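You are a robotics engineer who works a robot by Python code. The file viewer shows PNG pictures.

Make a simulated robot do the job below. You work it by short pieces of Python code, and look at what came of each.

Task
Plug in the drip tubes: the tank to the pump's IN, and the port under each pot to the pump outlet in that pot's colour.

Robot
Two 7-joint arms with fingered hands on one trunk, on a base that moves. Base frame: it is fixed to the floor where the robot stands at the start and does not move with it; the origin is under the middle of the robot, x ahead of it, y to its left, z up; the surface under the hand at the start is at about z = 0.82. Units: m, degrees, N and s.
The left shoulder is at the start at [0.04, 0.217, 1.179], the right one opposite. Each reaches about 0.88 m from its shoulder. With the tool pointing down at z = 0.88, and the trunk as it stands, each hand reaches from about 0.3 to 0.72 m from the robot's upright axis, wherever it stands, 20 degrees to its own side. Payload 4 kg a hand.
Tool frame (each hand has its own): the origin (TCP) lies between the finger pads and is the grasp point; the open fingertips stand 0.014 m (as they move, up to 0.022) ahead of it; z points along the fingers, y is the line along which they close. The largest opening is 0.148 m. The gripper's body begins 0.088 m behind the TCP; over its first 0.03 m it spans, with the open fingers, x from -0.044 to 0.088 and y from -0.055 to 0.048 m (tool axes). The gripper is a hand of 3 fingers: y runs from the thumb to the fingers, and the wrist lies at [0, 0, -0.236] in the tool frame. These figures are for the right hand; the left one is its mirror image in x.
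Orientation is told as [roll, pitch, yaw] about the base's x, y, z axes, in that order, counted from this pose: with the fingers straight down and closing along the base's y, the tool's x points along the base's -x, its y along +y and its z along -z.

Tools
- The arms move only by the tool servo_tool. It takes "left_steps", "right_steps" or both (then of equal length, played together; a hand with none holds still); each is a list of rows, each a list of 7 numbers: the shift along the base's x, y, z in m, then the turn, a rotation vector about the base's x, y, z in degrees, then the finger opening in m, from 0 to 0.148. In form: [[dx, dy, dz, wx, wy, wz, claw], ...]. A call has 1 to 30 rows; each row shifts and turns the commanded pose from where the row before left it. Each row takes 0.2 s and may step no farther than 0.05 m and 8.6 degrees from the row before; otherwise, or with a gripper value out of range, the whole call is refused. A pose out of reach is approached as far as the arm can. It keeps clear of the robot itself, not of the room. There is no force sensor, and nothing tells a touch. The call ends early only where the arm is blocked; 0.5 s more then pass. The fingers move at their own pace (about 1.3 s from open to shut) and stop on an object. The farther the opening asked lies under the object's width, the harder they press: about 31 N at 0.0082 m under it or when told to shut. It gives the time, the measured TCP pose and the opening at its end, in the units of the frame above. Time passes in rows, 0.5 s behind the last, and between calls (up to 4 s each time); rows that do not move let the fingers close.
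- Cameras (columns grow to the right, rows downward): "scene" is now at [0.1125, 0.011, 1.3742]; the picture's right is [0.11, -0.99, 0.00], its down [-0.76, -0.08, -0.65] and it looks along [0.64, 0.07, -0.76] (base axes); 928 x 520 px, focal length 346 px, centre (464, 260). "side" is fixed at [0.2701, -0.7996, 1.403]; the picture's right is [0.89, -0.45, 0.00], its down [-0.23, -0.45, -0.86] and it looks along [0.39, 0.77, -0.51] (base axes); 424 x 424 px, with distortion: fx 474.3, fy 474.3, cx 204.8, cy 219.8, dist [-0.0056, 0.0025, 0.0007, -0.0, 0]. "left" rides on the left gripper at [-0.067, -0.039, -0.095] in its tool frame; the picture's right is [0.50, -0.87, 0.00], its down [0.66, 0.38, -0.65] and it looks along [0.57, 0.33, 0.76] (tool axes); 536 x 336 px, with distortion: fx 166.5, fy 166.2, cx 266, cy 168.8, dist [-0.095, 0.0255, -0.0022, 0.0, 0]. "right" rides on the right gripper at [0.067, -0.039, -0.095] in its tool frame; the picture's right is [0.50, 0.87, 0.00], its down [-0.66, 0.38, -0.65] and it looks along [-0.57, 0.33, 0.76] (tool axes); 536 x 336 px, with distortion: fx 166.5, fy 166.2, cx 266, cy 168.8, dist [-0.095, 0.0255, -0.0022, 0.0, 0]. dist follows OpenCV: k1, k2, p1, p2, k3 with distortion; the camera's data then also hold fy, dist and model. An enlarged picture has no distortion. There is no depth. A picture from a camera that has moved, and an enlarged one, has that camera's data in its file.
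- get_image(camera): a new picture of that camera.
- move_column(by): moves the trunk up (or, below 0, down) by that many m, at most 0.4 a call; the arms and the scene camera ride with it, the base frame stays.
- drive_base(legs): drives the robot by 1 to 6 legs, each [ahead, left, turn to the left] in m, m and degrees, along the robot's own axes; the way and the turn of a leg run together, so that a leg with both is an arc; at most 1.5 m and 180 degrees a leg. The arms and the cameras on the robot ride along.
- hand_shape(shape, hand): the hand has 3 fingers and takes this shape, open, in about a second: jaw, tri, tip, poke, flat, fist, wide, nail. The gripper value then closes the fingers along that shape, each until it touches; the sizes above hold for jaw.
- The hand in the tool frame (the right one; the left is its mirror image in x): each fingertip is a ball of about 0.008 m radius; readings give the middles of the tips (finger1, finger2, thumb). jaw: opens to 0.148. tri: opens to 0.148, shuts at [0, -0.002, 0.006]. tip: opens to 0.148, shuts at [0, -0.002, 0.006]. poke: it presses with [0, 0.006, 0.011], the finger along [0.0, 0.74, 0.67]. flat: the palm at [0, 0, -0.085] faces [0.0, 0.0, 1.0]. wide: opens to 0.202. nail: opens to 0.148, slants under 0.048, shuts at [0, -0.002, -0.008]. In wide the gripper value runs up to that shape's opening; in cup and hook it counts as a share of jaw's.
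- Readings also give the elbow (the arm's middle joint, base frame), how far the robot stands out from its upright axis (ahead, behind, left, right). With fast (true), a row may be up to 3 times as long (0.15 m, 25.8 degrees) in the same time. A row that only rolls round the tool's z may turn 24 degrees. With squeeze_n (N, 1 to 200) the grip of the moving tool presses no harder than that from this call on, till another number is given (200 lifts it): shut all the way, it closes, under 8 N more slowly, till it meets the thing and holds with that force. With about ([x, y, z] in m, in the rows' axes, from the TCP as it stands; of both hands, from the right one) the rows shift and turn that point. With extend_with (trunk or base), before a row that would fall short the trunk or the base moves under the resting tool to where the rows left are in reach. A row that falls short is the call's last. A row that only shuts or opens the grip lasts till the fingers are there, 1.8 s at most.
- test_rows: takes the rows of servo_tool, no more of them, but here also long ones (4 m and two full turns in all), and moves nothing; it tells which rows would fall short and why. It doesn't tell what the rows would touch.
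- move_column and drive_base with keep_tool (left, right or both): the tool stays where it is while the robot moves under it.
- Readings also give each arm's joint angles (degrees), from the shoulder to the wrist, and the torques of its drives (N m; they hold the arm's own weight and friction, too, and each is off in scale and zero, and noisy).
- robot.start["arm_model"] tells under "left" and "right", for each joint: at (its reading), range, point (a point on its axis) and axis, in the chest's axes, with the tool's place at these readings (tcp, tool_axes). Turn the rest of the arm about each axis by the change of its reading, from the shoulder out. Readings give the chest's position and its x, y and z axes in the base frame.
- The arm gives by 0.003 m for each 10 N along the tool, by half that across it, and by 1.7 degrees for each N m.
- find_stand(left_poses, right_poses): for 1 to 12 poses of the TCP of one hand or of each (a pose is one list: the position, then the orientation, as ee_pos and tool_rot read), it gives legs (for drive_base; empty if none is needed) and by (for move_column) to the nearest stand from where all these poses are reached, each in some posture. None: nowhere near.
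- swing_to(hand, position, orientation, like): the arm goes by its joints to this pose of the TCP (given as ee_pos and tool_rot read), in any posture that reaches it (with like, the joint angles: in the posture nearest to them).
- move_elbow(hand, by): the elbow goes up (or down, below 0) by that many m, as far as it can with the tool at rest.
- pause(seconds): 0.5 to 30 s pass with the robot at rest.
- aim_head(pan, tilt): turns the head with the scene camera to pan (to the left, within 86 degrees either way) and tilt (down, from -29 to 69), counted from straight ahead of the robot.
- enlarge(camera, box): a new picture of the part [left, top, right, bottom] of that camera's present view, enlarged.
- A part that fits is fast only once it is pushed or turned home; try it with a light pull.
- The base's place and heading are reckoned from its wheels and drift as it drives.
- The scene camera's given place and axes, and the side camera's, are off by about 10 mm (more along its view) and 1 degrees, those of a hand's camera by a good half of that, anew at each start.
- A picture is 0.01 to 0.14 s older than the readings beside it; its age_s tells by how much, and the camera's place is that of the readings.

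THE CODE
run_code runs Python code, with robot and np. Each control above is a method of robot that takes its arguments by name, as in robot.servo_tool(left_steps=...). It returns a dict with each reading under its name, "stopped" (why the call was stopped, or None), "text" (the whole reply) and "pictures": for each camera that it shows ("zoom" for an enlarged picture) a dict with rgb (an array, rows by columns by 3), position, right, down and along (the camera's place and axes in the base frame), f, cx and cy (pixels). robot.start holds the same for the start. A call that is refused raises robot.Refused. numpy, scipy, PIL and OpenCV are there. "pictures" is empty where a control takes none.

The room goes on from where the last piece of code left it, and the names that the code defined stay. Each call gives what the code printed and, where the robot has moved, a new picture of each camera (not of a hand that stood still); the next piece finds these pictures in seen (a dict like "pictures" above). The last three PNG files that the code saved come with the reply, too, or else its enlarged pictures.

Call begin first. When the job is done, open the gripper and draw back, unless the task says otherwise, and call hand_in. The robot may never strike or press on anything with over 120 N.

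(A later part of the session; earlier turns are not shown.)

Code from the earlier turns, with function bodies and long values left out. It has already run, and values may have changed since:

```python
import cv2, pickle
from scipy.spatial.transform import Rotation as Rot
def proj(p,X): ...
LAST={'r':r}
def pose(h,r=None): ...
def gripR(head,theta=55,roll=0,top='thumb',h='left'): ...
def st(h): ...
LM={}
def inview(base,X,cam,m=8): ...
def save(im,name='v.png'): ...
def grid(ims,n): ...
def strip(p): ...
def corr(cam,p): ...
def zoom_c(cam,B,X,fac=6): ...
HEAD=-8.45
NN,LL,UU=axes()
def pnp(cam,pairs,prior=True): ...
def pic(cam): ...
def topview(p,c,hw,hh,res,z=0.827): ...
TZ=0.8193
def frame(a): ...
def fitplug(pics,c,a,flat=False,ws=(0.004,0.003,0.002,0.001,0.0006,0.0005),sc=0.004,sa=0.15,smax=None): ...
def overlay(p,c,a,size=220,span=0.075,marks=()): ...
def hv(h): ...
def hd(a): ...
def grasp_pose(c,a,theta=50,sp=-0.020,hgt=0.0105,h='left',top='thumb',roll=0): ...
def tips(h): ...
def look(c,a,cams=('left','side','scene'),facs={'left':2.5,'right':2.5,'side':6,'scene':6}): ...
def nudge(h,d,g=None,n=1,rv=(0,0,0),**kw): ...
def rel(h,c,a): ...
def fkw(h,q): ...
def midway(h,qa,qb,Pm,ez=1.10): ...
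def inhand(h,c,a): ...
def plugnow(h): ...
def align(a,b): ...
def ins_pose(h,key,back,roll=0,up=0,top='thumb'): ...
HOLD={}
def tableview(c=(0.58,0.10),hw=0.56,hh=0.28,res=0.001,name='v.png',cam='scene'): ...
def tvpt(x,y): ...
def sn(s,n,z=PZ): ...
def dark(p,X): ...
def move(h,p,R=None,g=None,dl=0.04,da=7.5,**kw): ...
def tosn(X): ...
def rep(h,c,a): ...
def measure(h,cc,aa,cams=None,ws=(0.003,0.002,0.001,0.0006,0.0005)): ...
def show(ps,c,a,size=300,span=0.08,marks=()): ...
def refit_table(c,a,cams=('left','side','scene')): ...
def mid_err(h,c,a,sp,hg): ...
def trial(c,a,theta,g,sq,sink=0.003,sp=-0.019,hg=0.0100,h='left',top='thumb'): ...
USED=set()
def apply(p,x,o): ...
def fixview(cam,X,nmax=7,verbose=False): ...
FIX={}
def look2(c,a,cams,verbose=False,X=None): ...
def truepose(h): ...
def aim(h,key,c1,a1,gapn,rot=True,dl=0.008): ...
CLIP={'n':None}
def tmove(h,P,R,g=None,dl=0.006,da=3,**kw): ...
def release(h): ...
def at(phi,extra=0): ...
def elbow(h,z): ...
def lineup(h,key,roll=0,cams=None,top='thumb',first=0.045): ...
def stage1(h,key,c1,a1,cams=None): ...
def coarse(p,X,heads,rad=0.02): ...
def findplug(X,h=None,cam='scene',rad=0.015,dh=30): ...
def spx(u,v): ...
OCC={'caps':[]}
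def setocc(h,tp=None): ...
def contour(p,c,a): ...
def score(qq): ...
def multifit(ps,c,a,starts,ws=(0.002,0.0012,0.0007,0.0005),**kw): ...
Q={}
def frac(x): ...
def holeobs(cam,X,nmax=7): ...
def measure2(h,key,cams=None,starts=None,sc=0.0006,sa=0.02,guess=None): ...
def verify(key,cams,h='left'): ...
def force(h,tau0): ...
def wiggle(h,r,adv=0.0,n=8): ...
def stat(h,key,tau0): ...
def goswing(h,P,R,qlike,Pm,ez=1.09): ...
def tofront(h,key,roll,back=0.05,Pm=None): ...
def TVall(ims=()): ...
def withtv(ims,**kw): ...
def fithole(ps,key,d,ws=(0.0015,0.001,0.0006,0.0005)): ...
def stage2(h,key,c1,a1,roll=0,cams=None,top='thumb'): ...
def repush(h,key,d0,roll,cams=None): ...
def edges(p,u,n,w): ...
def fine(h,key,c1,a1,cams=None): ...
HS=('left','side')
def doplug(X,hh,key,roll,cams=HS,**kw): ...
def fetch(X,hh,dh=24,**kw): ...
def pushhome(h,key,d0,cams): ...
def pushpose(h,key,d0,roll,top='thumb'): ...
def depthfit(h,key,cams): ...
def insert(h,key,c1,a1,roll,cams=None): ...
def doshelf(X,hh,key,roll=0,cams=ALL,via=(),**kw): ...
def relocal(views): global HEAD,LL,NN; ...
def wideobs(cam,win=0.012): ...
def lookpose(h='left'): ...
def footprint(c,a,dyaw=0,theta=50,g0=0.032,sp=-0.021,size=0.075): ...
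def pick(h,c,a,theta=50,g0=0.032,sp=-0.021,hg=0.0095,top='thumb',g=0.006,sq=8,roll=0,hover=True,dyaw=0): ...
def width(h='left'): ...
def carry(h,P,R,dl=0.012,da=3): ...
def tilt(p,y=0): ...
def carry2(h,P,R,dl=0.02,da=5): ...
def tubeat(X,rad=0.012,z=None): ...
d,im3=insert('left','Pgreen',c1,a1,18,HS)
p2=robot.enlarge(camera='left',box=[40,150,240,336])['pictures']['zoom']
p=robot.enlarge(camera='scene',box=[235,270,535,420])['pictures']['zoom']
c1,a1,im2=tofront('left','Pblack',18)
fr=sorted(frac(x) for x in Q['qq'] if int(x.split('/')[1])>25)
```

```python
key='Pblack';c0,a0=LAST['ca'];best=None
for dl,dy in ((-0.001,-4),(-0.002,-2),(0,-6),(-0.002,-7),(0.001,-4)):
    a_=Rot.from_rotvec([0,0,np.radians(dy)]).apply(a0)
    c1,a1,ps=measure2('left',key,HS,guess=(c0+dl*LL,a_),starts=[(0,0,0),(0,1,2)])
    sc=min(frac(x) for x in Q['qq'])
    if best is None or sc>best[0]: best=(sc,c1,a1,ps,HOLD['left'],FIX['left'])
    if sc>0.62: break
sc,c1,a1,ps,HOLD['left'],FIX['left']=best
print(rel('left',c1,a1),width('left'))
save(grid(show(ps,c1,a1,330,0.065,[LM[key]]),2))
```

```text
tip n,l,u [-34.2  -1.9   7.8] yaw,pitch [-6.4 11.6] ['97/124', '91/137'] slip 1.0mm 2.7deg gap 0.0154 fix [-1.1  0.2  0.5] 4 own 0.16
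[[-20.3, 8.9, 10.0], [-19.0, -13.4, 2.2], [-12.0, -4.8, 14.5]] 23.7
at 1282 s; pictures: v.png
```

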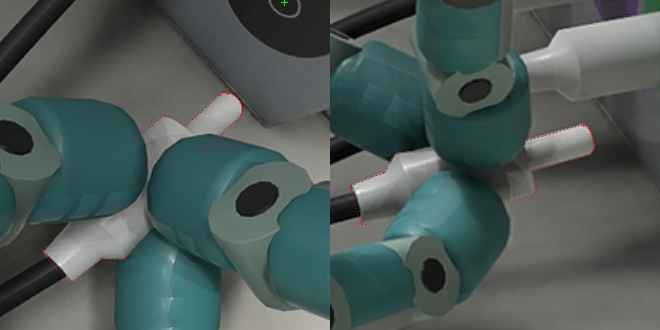

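```python
MAXD={'d':0.0095}
def stage1(h,key,c1,a1,cams=None):
    CLIP['n']=LM[key]@NN;USED.add(key)
    stop=max(x[0] for x in rel(h,c1,a1))*1e-3
    depth=min(MAXD['d'],0.0138-(stop+0.011))
    t=c1+0.0138*a1-LM[key];nudge(h,-(t@LL)*LL-t[2]*UU+0.001*NN)
    nudge(h,NN*(depth-t@NN-0.001+0.0007),n=8)
    c1,a1,ps=measure2(h,key,cams);print('want depth',round(depth*1e3,1))
    return c1,a1,show(ps,c1,a1,240,0.065,[LM[key]])
MAXD['d']=0.007
try:
    d,im3=insert('left','Pblack',c1,a1,18,HS)
finally:
    MAXD['d']=0.0095
lookpose();TVall(im3)
```

```text
tip n,l,u [-4.4  1.   0.2] yaw,pitch [2.8 1.8] ['71/117', '81/118'] slip 2.6mm 3.1deg gap 0.0155 fix [-0.7 -0.8  0.2] 2 own 0.06
tip n,l,u [-3.6 -0.2 -0.2] yaw,pitch [-1.5  1.6] ['109/117', '89/112'] slip 2.9mm 2.5deg gap 0.0142 fix [-1.  -0.3  1.3] 2 own 0.11
tip n,l,u [10.4 -1.7 -2.2] yaw,pitch [-1.5  1.7] ['6/51', '9/40'] slip 0.6mm 0.1deg gap 0.0138 fix [ 1.6 -1.4  0. ] 1  0.00
want depth 7.0
tip n,l,u [ 6.8 -0.6  0. ] yaw,pitch [-5.2  4.5] ['6/42', '3/51'] slip 2.2mm 6.9deg gap 0.0138 fix [-1.1 -0.2  0.7] 1  0.01
Traceback (most recent call last):
  File "code137", line 12, in <module>
    d,im3=insert('left','Pblack',c1,a1,18,HS)
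          ~~~~~~^^^^^^^^^^^^^^^^^^^^^^^^^^^^^
  File "code90", line 8, in insert
    save(grid(ims+im2,3));LAST['ca']=(c1,a1);raise RuntimeError('stage 1 doubtful')
                                             ^^^^^^^^^^^^^^^^^^^^^^^^^^^^^^^^^^^^^^
RuntimeError: stage 1 doubtful
at 1292 s; pictures: scene, left, side, v.png
```

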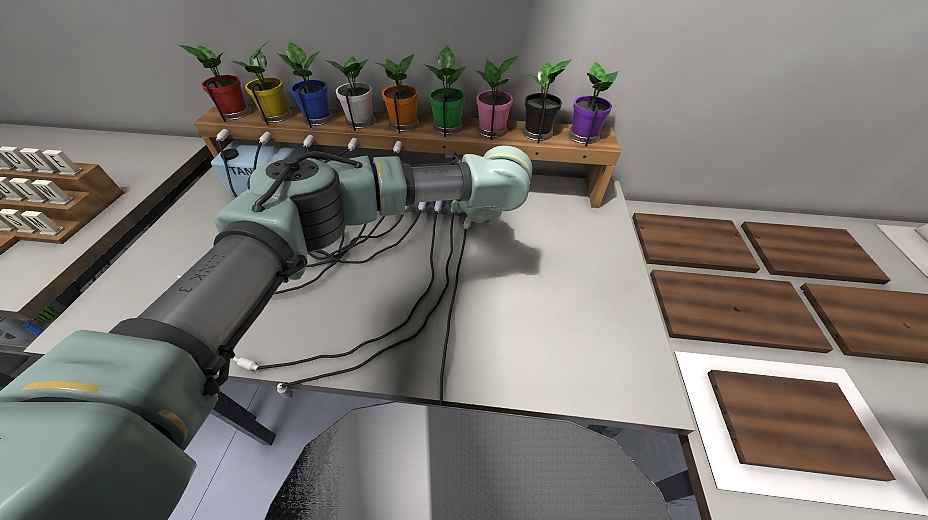

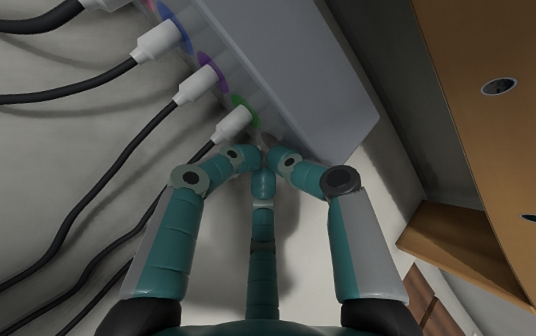

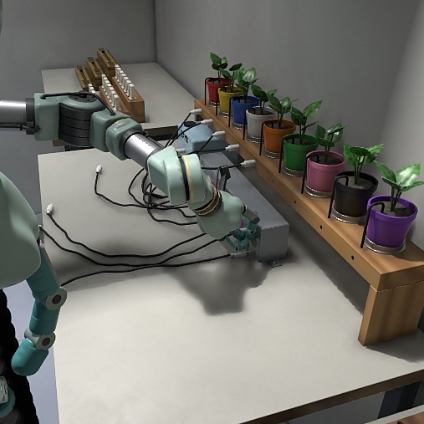

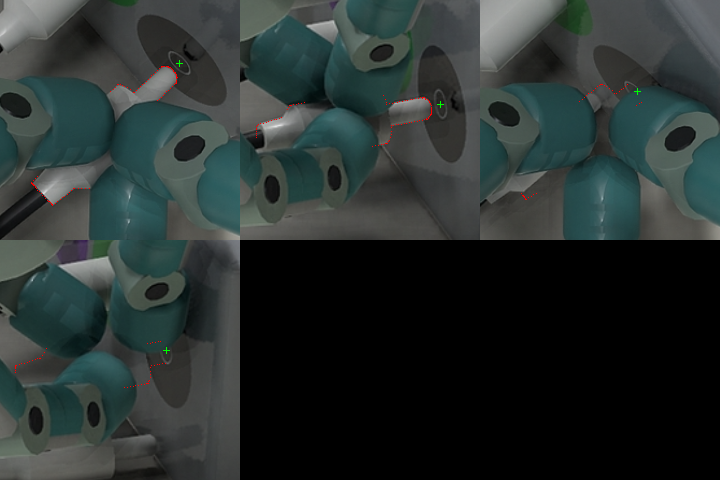

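```python
USED.discard('Pblack');CLIP['n']=None
nudge('left',-0.02*NN+0.01*UU,n=2);nudge('left',-0.03*NN+0.07*UU,g=0.022,n=3)
move('left',sn(0.22,0.55,1.03),gripR(-20,30),0.022)
p=robot.enlarge(camera='scene',box=[340,180,640,440])['pictures']['zoom']
save(p['rgb'],'a.png')
TVall([])
```

```text
at 1298 s; pictures: scene, left, side, a.png, v.png
```

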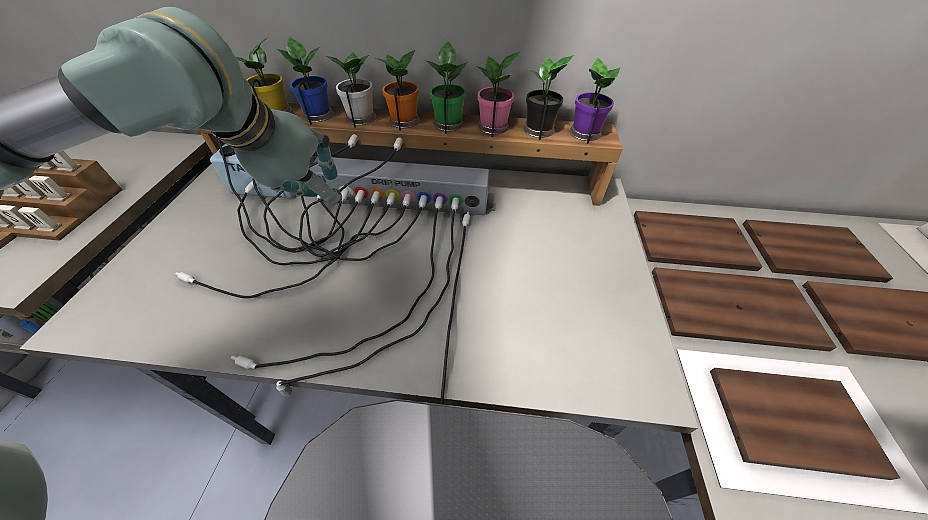

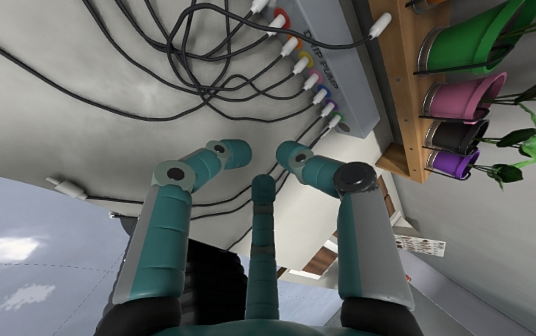

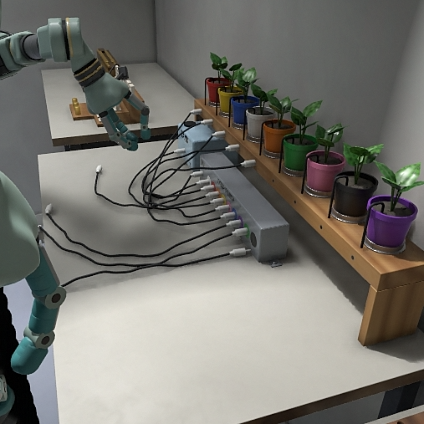

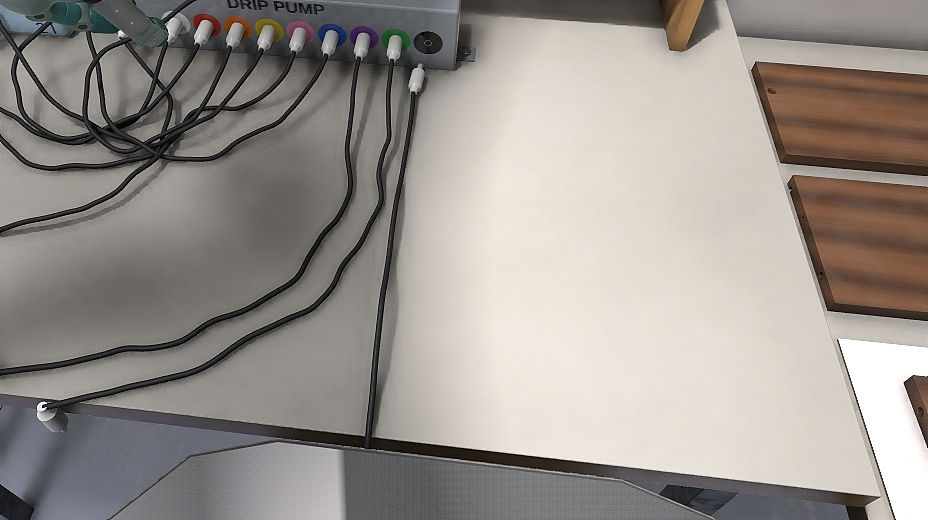

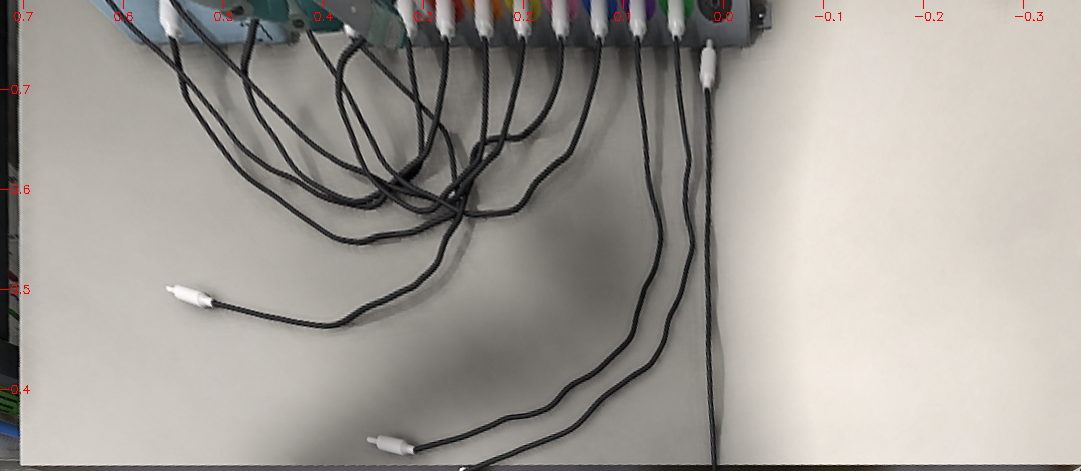

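```python
ct,dt,im=tubeat(sn(0.012,0.40,TZ));print(tosn(ct),hd(dt))
Bs=robot.get_image(camera='scene')['pictures']['scene'];osc=corr('scene',Bs)['position']
B=robot.get_image(camera='side')['pictures']['side'];z=corr('side',zoom_c('side',B,ct,5));im2=z['rgb'].copy()
for hgt in (0.003,0.013,0.023):
    X=osc+(ct-osc)*(TZ+hgt-osc[2])/(ct[2]-osc[2])
    for k in (-0.03,0,0.03):
        u=proj(z,[X+k*NN])[0];cv2.circle(im2,(int(u[0]),int(u[1])),2,(255,0,0),-1)
    print(hgt,tosn(X))
save(grid([im,im2],2))
```

```text
[0.0143 0.4004 0.8223] 174.1879382116865
0.003 [0.0143 0.4004 0.8223]
0.013 [0.0133 0.3956 0.8323]
0.023 [0.0124 0.3907 0.8423]
at 1298 s; pictures: v.png
```

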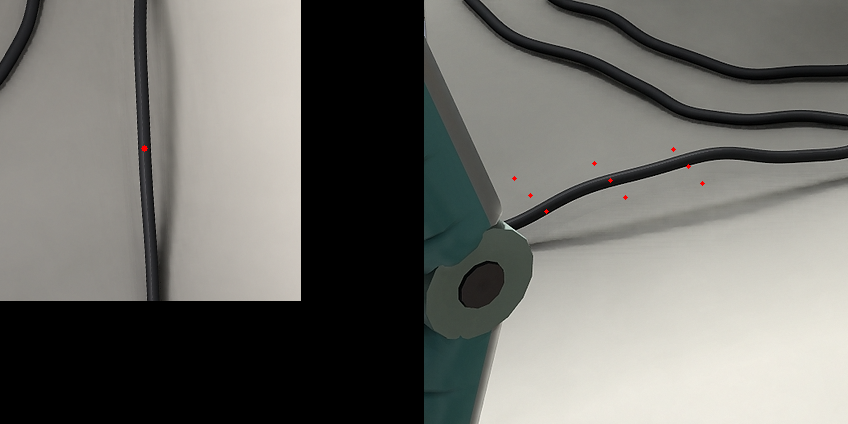

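```python
R=gripR(HEAD-30,0);g0=0.024
Pt=sn(0.0135-0.004,0.405,TZ+0.0165)
move('left',Pt+[0,0,0.08],R,g0);st('left')
move('left',Pt+[0,0,0.02],R,g0,dl=0.015)
B=robot.get_image(camera='left')['pictures']['left'];X=sn(0.0135,0.405,TZ+0.014);z=zoom_c('left',B,X,2.5);im2=z['rgb'].copy()
for u in proj(z,[X,X+0.015*NN,X-0.015*NN]): cv2.circle(im2,(int(u[0]),int(u[1])),2,(255,0,0),-1)
p,_=pose('left');nudge('left',Pt-p,n=4);print(np.round([tosn(t) for t in tips('left')],4))
nudge('left',[0,0,0],g=0.0,squeeze_n=6);nudge('left',[0,0,0],n=2);print(LAST['r']['left_finger_gap'],LAST['r']['left_fingertips'])
nudge('left',0.02*NN+[0,0,0.025],n=5);print(LAST['r']['left_finger_gap'],LAST['r']['left_fingertips'])
p=robot.enlarge(camera='side',box=[40,190,200,350])['pictures']['zoom']
save(grid([im2,p['rgb']],2),'b.png')
```

```text
left [0.403, -0.0506, 0.9149] [0.2, 0.3, 51.9] gap 0.0233 q [94.1, 23.6, -93.1, 123.3, 125.3, -104.6, -77.5] elb [0.4563, 0.2252, 1.1702] chest [0.03, -0.0533, 1.1442]
[[ 0.029   0.405   0.8302]
 [-0.0011  0.3882  0.8306]
 [-0.0016  0.4228  0.8299]]
0.0001 [[-0.0058, 0.0027, 0.0055], [0.0045, 0.0037, 0.0064], [0.0002, -0.0056, 0.0058]]
0.0001 [[-0.0058, 0.0027, 0.0055], [0.0045, 0.0037, 0.0064], [0.0002, -0.0056, 0.0058]]
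at 1308 s; pictures: scene, left, side, b.png
```

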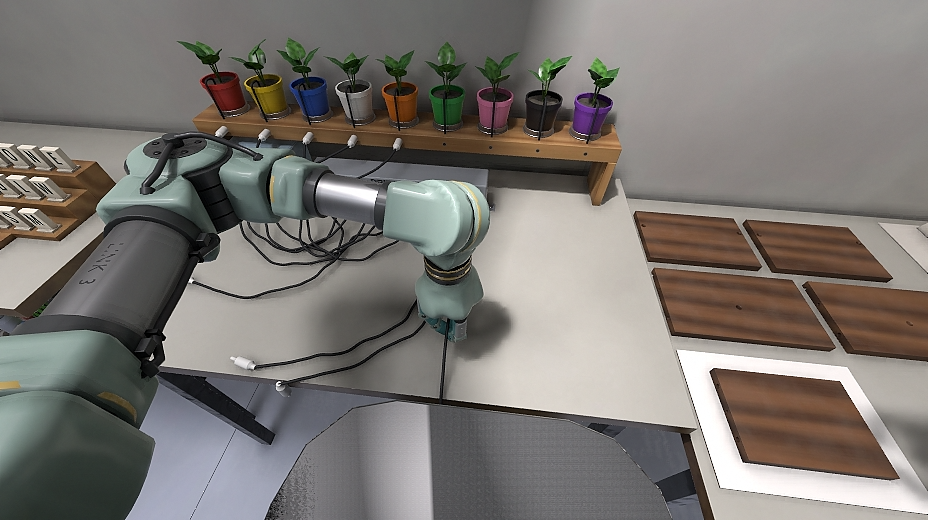

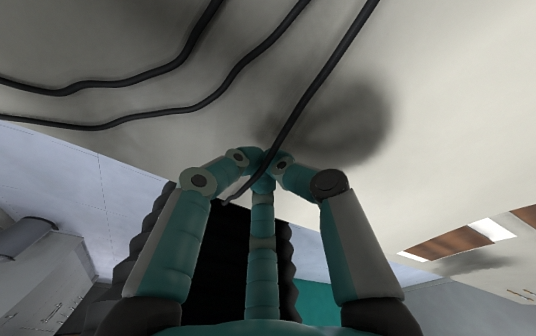

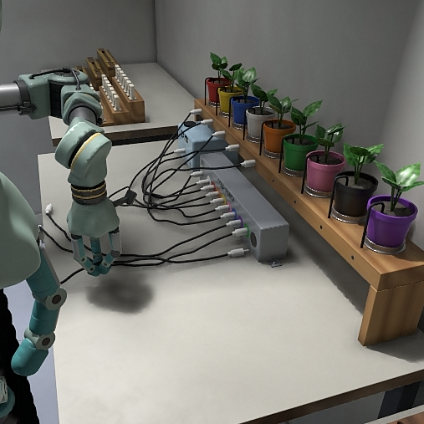

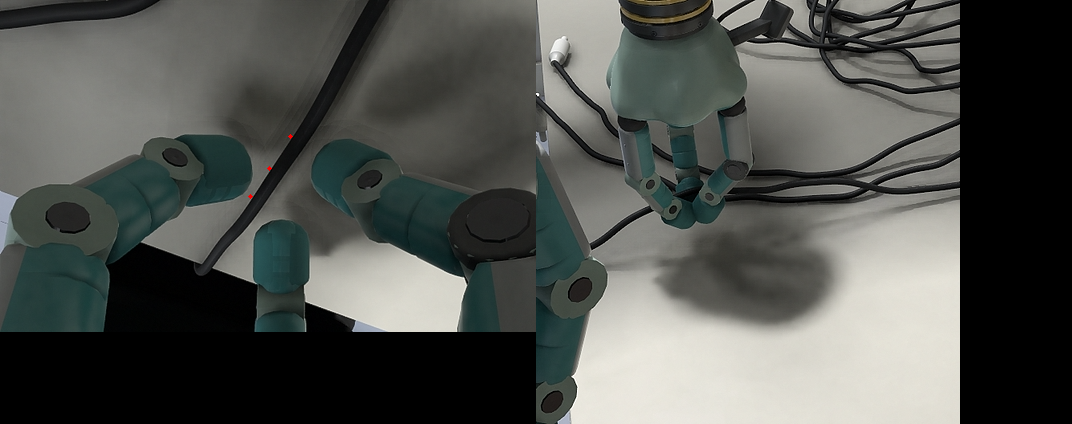

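```python
nudge('left',-0.02*NN-[0,0,0.025],n=4);nudge('left',[0,0,0],g=0.024);nudge('left',[0,0,0.02],n=3)
def tube3(X,dirv,cams=('left','side'),span=0.012,rng=0.014):
    # tube point near X, crossing direction dirv; fit lateral+vertical offsets by darkness in several cameras
    e1=np.cross(UU,dirv);e1/=np.linalg.norm(e1);e2=np.cross(dirv,e1);ps=[];rows=[];ims=[]
    for cam in cams:
        B=robot.get_image(camera=cam)['pictures'][cam];z=zoom_c(cam,B,X,3 if cam=='left' else 6)
        if cam!='left': z=corr(cam,z)
        ps.append(z)
    A=[];b=[]
    for z in ps:
        v=X-z['position'];v/=np.linalg.norm(v);w=np.cross(dirv,v);w/=np.linalg.norm(w);ts=np.arange(-rng,rng,0.0002)
        g=cv2.GaussianBlur(z['rgb'].astype(np.float32),(0,0),1.0);prof=np.zeros(len(ts))
        for k in np.linspace(-span/2,span/2,5):
            uv=proj(z,X+k*dirv+np.outer(ts,w)).astype(np.float32);px=cv2.remap(g,uv[:,:1].copy(),uv[:,1:].copy(),cv2.INTER_LINEAR)[:,0]
            prof+=px[:,1]
        prof=np.convolve(prof,np.ones(25)/25,'same');i=12+np.argmin(prof[12:-12]);A.append([w@e1,w@e2]);b.append(ts[i])
    y=np.linalg.lstsq(np.array(A),np.array(b),rcond=None)[0];Y=X+y[0]*e1+y[1]*e2
    for z in ps:
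        im=z['rgb'].copy()
        for u in proj(z,[Y,Y+0.01*dirv,Y-0.01*dirv]): cv2.circle(im,(int(u[0]),int(u[1])),2,(255,0,0),-1)
        ims.append(im)
    print('tube',tosn(Y),'height %.1f'%((Y[2]-TZ)*1e3),'cond %.1f'%np.linalg.cond(np.array(A)))
    return Y,ims
Y,ims=tube3(sn(0.013,0.415,TZ+0.016),NN,rng=0.009)
save(grid(ims,2))
```

```text
tube [0.0119 0.415  0.8423] height 23.0 cond 1.4
at 1311 s; pictures: scene, left, side, v.png
```

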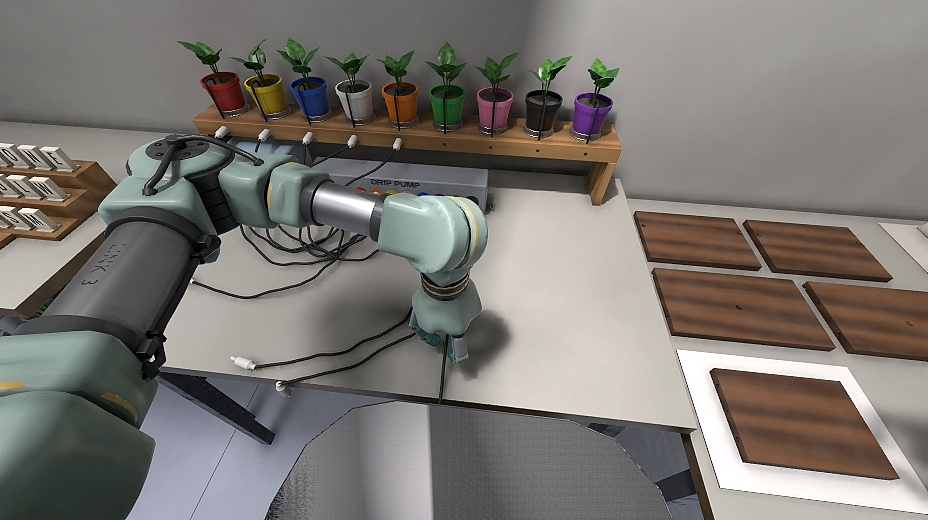

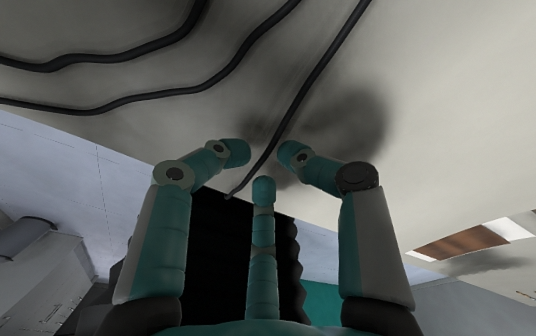

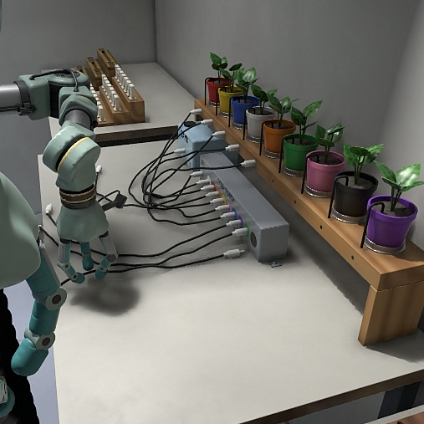

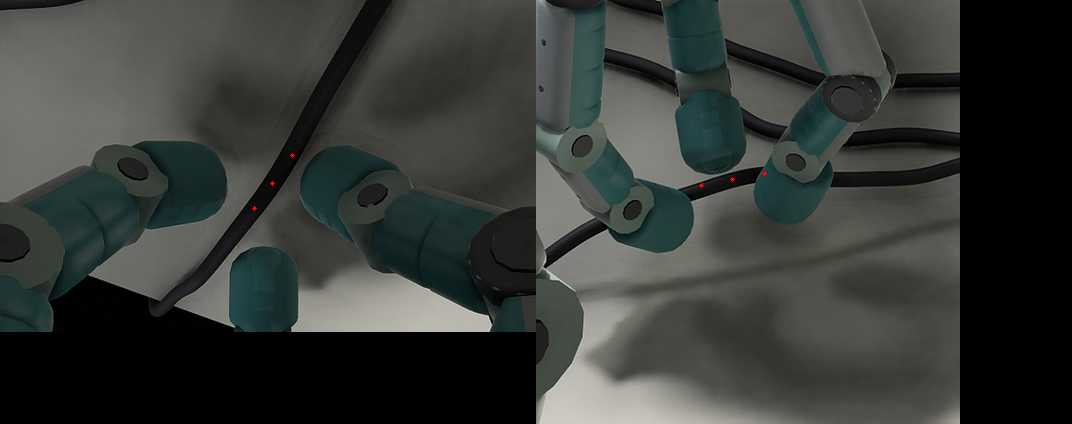

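```python
Pt=Y-0.003*LL-0.002*NN+0.007*UU
p,_=pose('left');nudge('left',Pt-p,n=3);print(np.round([tosn(t) for t in tips('left')],4))
nudge('left',[0,0,0],g=0.0,squeeze_n=6);nudge('left',[0,0,0],n=2);print(LAST['r']['left_finger_gap'],LAST['r']['left_fingertips'])
B=robot.get_image(camera='left')['pictures']['left'];z=zoom_c('left',B,Y,3)
B=robot.get_image(camera='side')['pictures']['side'];z2=zoom_c('side',B,Y,6)
save(grid([z['rgb'],z2['rgb']],2),'b.png')
```

```text
[[ 0.0291  0.4125  0.8448]
 [-0.0012  0.3945  0.8442]
 [-0.0006  0.4302  0.8449]]
0.0002 [[-0.0085, 0.0049, 0.0084], [0.0065, 0.0033, 0.0077], [-0.0003, -0.0066, 0.0068]]
at 1314 s; pictures: scene, left, side, b.png
```

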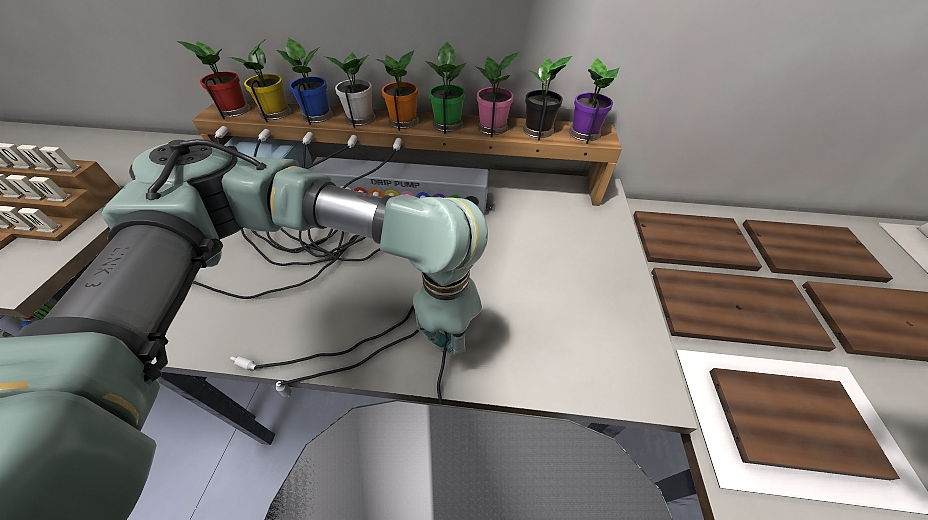

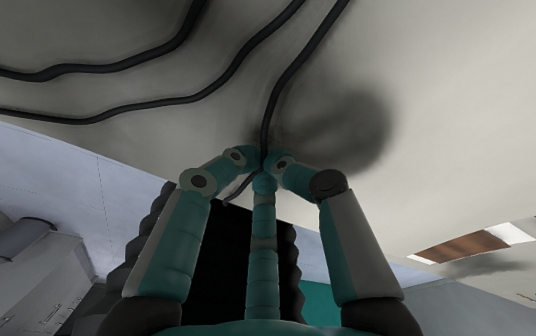

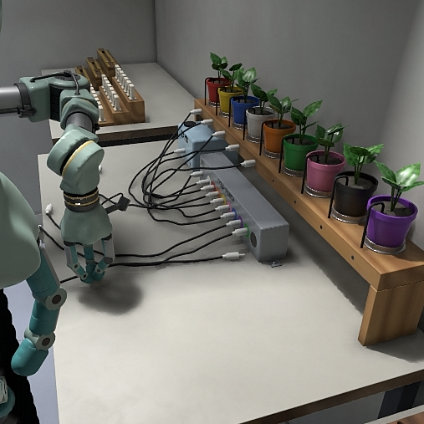

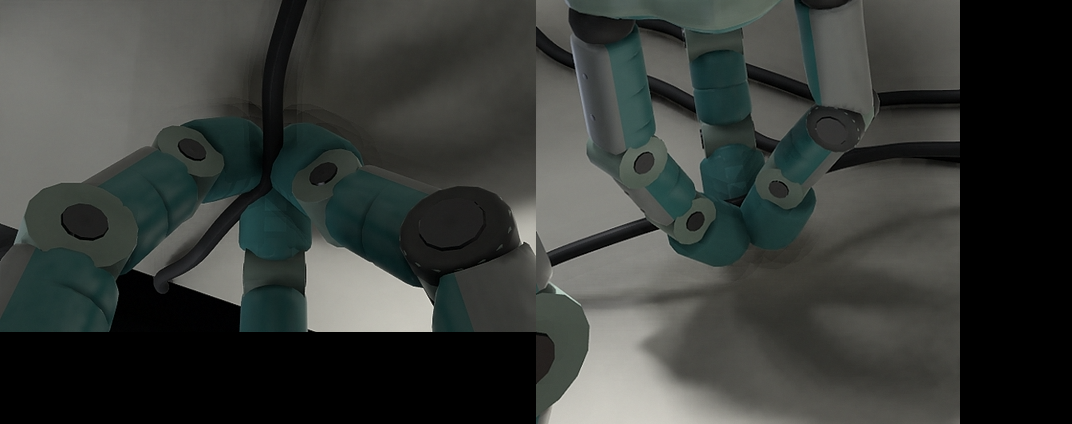

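```python
def ft(): return np.round(np.array(LAST['r']['left_fingertips'])*1e3,1).tolist()
move('left',sn(-0.07,0.45,0.92),gripR(HEAD-30,5),dl=0.01);print(ft())
move('left',sn(-0.15,0.52,0.95),gripR(HEAD-30,20),dl=0.01,da=3);print(ft())
move('left',sn(-0.21,0.60,0.93),gripR(HEAD-30,32),dl=0.01,da=3);print(ft());st('left')
p=robot.enlarge(camera='side',box=[30,220,230,420])['pictures']['zoom']
save(p['rgb'],'b.png')
```

```text
[[-8.5, 4.9, 8.4], [6.5, 3.3, 7.7], [-0.3, -6.6, 6.8]]
[[-8.5, 4.9, 8.4], [6.5, 3.3, 7.7], [-0.3, -6.6, 6.8]]
[[-8.5, 4.9, 8.4], [6.5, 3.3, 7.7], [-0.3, -6.6, 6.8]]
left [0.5641, -0.2958, 0.929] [-32.0, 0.1, 51.5] gap 0.0002 q [83.1, -2.0, -83.2, 84.2, 83.6, -93.0, -95.7] elb [0.446, 0.064, 1.1057] chest [0.0311, -0.0549, 1.1443]
at 1324 s; pictures: scene, left, side, b.png
```

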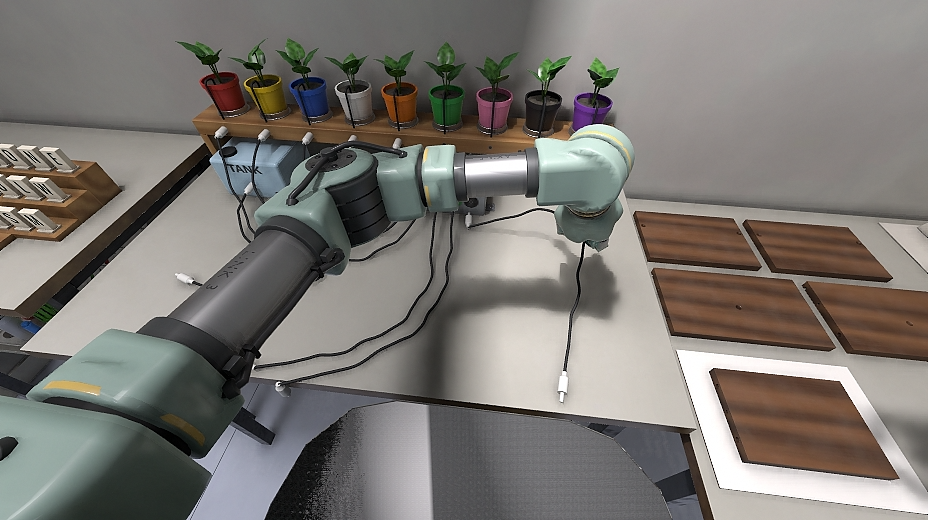

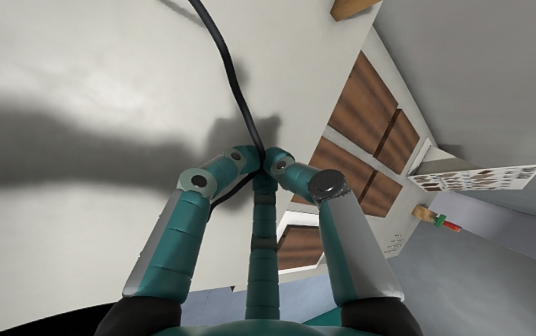

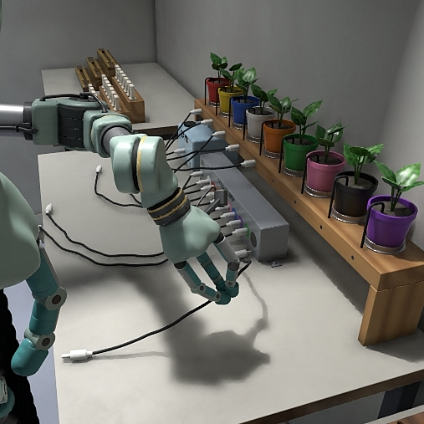

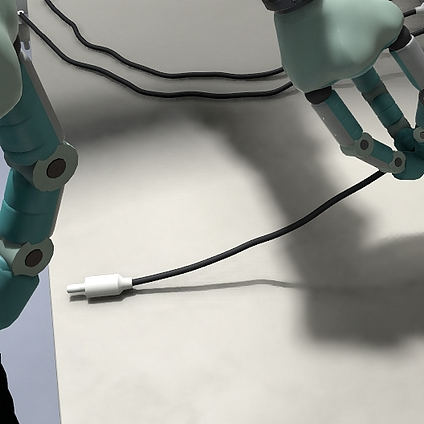

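```python
move('left',sn(-0.27,0.62,0.93),gripR(HEAD-38,38),dl=0.01,da=3)
move('left',sn(-0.305,0.625,0.875),gripR(HEAD-42,38),dl=0.008,da=3)
move('left',sn(-0.31,0.63,0.848),gripR(HEAD-42,38),dl=0.008,da=3);print(ft())
nudge('left',[0,0,0],g=0.024,squeeze_n=8);nudge('left',[0,0,0.08],n=3)
move('left',sn(0.1,0.58,1.05),gripR(HEAD-10,45),0.03)
lookpose();TVall([])
```

```text
[[-8.5, 4.9, 8.4], [6.5, 3.3, 7.7], [-0.3, -6.6, 6.8]]
at 1338 s; pictures: scene, left, side, v.png
```

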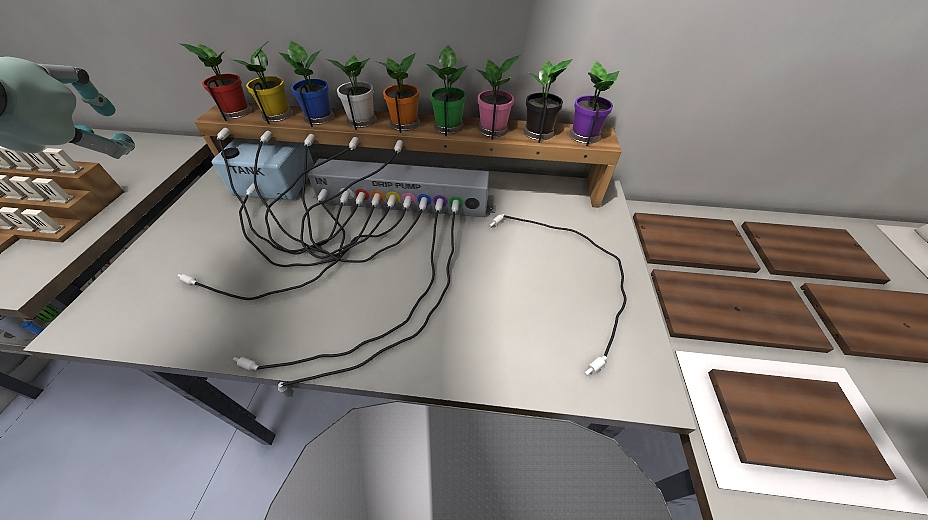

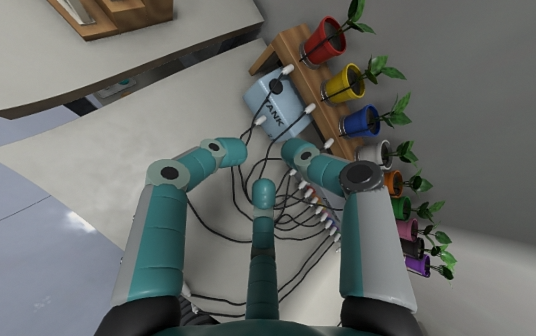

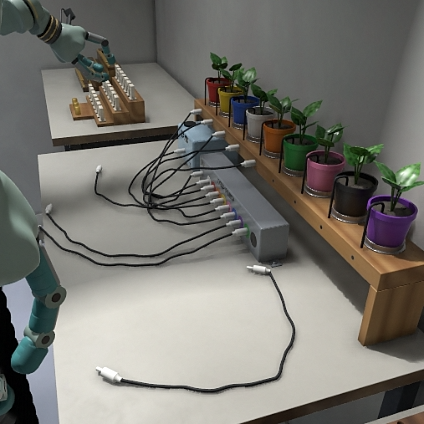

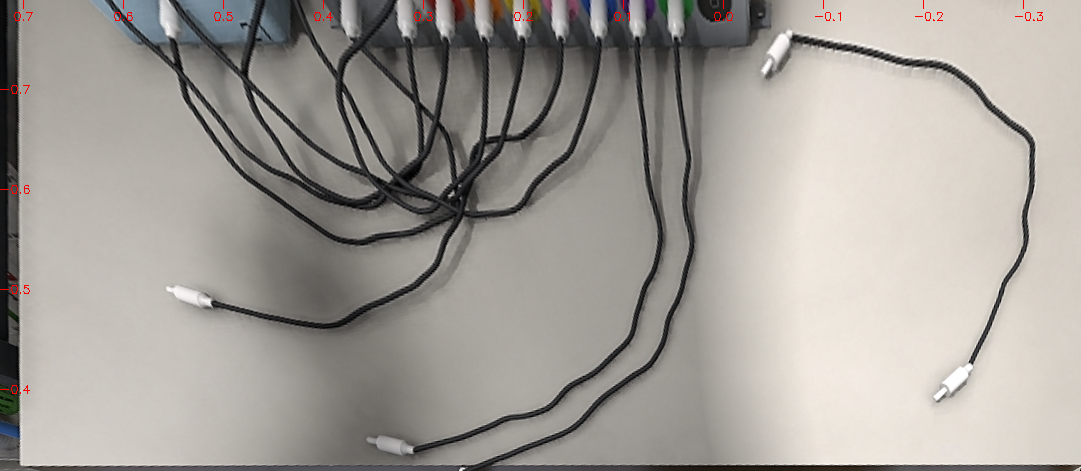

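```python
OCC['caps']=[]
c,a,ims=findplug(spx(596,366),126,dh=24);ha=hd(a)
def tpath(h,poses,g):
    p,R=pose(h);rows=[]
    for P_,R_ in poses:
        rv=Rot.from_matrix(R_@R.T).as_rotvec(degrees=True);rows.append([*map(float,P_-p),*map(float,rv),g]);p,R=P_,R_
    r=robot.test_rows(**{h+'_steps':rows});print(r['text'][:900])
for h0 in (ha-90-60,ha-90-120):
    print('heading',h0)
    tpath('left',[(sn(0.1,0.52,1.0),gripR(h0/2,25)),(c-0.011*a+[0,0,0.06],gripR(h0,0)),(c-0.011*a+[0,0,0.009],gripR(h0,0)),(sn(-0.12,0.40,0.98),gripR(h0+45,0)),(sn(-0.02,0.37,1.12),gripR(h0+90,0)),(sn(-0.04,0.36,1.19),gripR(h0+100,0)),(sn(-0.20,0.37,1.02),gripR(h0+125,0)),(sn(-0.31,0.38,0.836),gripR(h0+136,0))],0.038)
print(robot.start['arm_model']['left'])
save(ims[0])
```

```text
found [-0.2208  0.3994  0.8268] head 124.0 ['164/184']
heading -25.990647141990536
left hand would fall short: row 6, 8 (row 6: joint 5 at its end (1 is at the shoulder); short by 0.036 m and 5.0 degrees; no clear posture reaches the last pose from here; it does with the base -0.071 m ahead and -0.071 to the left; it does with the tool turned by [-14.0, -5.0, 0.0] degrees about the base axes; with extend_with the robot looks for a place from which the rows are in reach)
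left fingertips at the last pose, as now bent (base frame): [[0.318, -0.381, 0.831], [0.355, -0.368, 0.831], [0.324, -0.341, 0.831]]
heading -85.99064714199054
left hand would fall short: row 6, 8 (row 6: joint 5 at its end (1 is at the shoulder); short by 0.037 m and 5.0 degrees; no clear posture reaches the last pose from here; it does with the base -0.071 m ahead and -0.071 to the left; it does with the tool turned by [-15.0, -1.0, 0.0] degrees about the base axes; with extend_with the robot looks for a place from which the rows are in reach)
left fingertips at the last pose, as now bent (base frame): [[0.309, -0.36, 0.831], [0.339, -0.385, 0.831], [0.347, -0.345, 0.831]]
{'at': [125.55, 56.54, -93.48, 103.19, -120.29, 142.95, -95.4], 'range': [[-66.0, 170.0], [-23.0, 147.0], [-147.0, 147.0], [2.0, 144.0], [-164.0, 164.0], [-164.0, 164.0], [-172.0, 172.0]], 'point': [[0.0351, 0.145, 0.0011], [0.0351, 0.2151, 0.0012], [0.0841, 0.3065, 0.0367], [0.2198, 0.5031, 0.1325], [0.2903, 0.4592, 0.1762], [0.4017, 0.3219, 0.2426], [0.4022, 0.322, 0.1876]], 'axis': [[0.0, -1.0, -0.0012], [-0.5848, -0.001, 0.8112], [-0.4472, -0.8339, -0.3234], [0.5426, 0.0345, -0.8393], [-0.5902, 0.7266, -0.3517], [-0.0853, 0.8614, 0.5006], [-0.0074, -0.0013, 1.0]], 'slides': [False, False, False, False, False, False, False], 'tcp': [0.4035, 0.3222, 0.007], 'tool_axes': [[-1.0, -0.0001, -0.0074], [-0.0001, 1.0, 0.0013], [0.0074, 0.0013, -1.0]]}
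at 1338 s; pictures: scene, side, v.png
```

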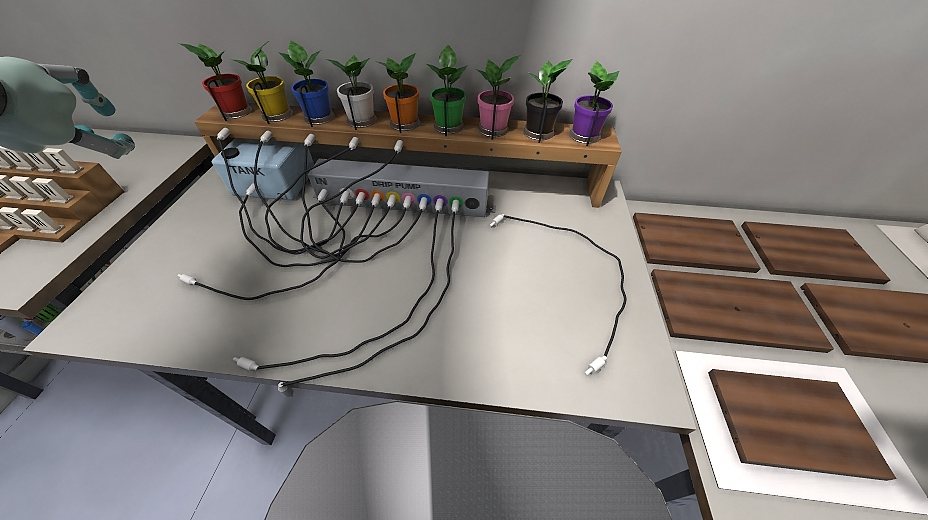

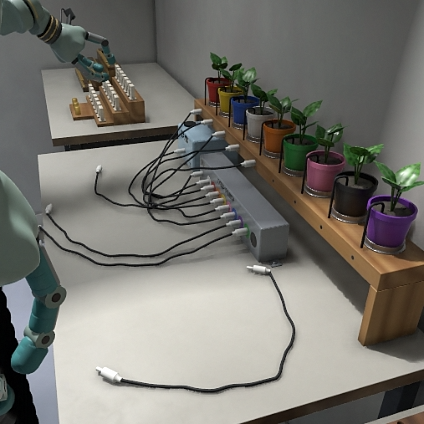

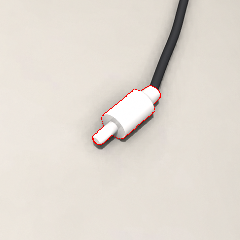

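```python
def tR(h,t,d): return Rot.from_rotvec(np.cross(hv(d),UU)*np.radians(t)).as_matrix()@gripR(h,0)
h0=ha-210
print(tR(0,20,-90)[:,2])
PATH=[(sn(-0.12,0.40,0.98),tR(h0+45,5,-70)),(sn(-0.03,0.37,1.11),tR(h0+90,15,-70)),(sn(-0.05,0.36,1.17),tR(h0+100,25,-70)),(sn(-0.19,0.375,1.02),tR(h0+125,20,-70)),(sn(-0.295,0.385,0.84),tR(h0+130,14,-70))]
R=gripR(h0,0);nrm=hv(ha-90)
tp=[np.array([x,y,0.006]) for x,y in ((-0.866,0.5),(0.866,0.5),(0,-1))];az=[round(hd(R@np.array([t[0],t[1],0])),1) for t in tp];print('finger azimuths',az,'normal',ha-90)
sgn=1 if any(abs((x-(ha-90)+180)%360-180)<5 for x in az) else -1
g0=0.040;Rr=0.008+g0/2
Pt=c-0.011*a-sgn*nrm*Rr/4;Pt[2]=TZ+0.015
tpath('left',[(sn(0.1,0.52,1.0),gripR(h0/2,25)),(Pt+[0,0,0.06],R),(Pt,R)]+PATH,g0)
move('left',sn(0.1,0.52,1.0),gripR(h0/2,25),g0);move('left',Pt+[0,0,0.06],R,g0);move('left',Pt+[0,0,0.02],R,g0,dl=0.015);st('left')
B=robot.get_image(camera='left')['pictures']['left'];z=zoom_c('left',B,c,2.5);OCC['caps']=[];im=overlay(z,c,a,300,0.1)
print(rel('left',c,a));save(im)
```

```text
[ 0.     -0.342  -0.9397]
finger azimuths [34.0, 154.0, -86.0] normal 34.009352858009464
every row is in reach
left fingertips at the last pose, as now bent (base frame): [[0.318, -0.345, 0.832], [0.344, -0.372, 0.84], [0.356, -0.335, 0.833]]
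left [0.363, -0.2899, 0.8547] [0.1, -0.2, 4.2] gap 0.0388 q [81.6, -15.0, -92.8, 84.6, 116.1, -107.7, -123.3] elb [0.4163, -0.0137, 1.1026] chest [0.0317, -0.0563, 1.155]
[[-10.5, -20.6, 22.5], [13.2, 21.3, 21.7], [-35.8, 21.1, 22.3]]
at 1346 s; pictures: scene, left, side, v.png
```

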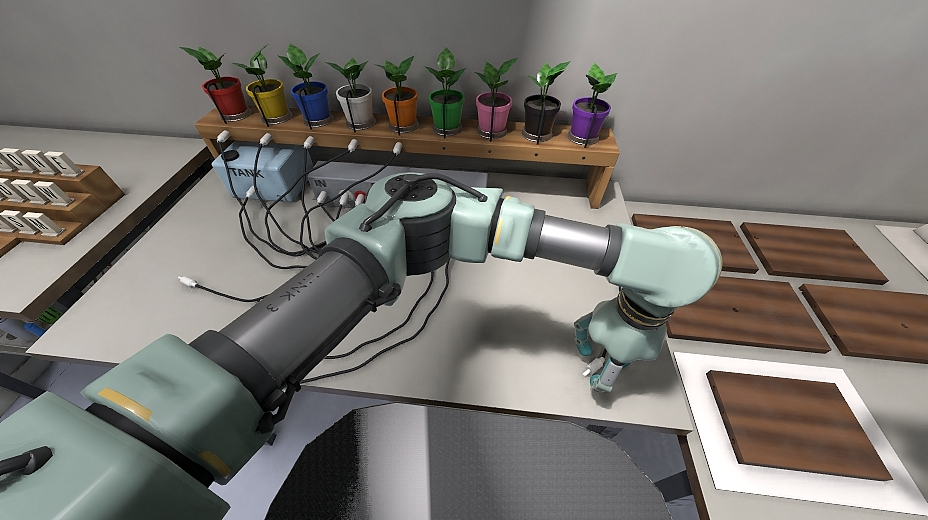

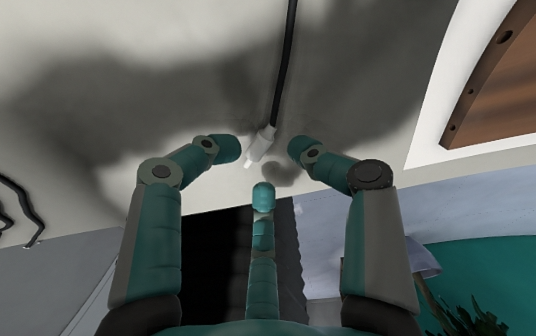

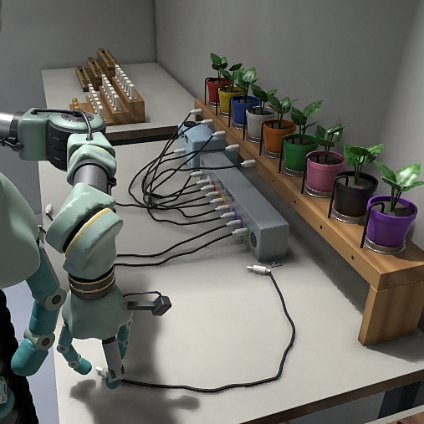

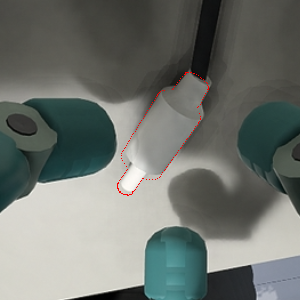

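```python
p,_=pose('left');nudge('left',Pt+[0,0,0.0005]-p,n=4);print(rel('left',c,a))
nudge('left',[0,0,0],g=0.024,squeeze_n=6);nudge('left',[0,0,0],g=0.008,n=4);nudge('left',[0,0,0],n=2);print(ft(),LAST['r']['left_finger_gap'])
nudge('left',[0,0,0.03],n=5);print(ft(),LAST['r']['left_finger_gap'])
B=robot.get_image(camera='left')['pictures']['left'];z=zoom_c('left',B,pose('left')[0],2.5)
B=robot.get_image(camera='side')['pictures']['side'];z2=zoom_c('side',B,pose('left')[0],5)
save(grid([z['rgb'],z2['rgb']],2),'b.png')
```

```text
[[-10.9, -20.1, 2.5], [12.8, 21.8, 1.7], [-36.2, 21.6, 2.3]]
[[-15.2, 7.9, 4.0], [12.8, 6.9, 4.3], [0.2, -14.6, 3.6]] 0.0231
[[-14.5, 9.6, 4.7], [13.3, 7.4, 3.8], [0.2, -14.6, 3.6]] 0.0223
at 1352 s; pictures: scene, left, side, b.png
```

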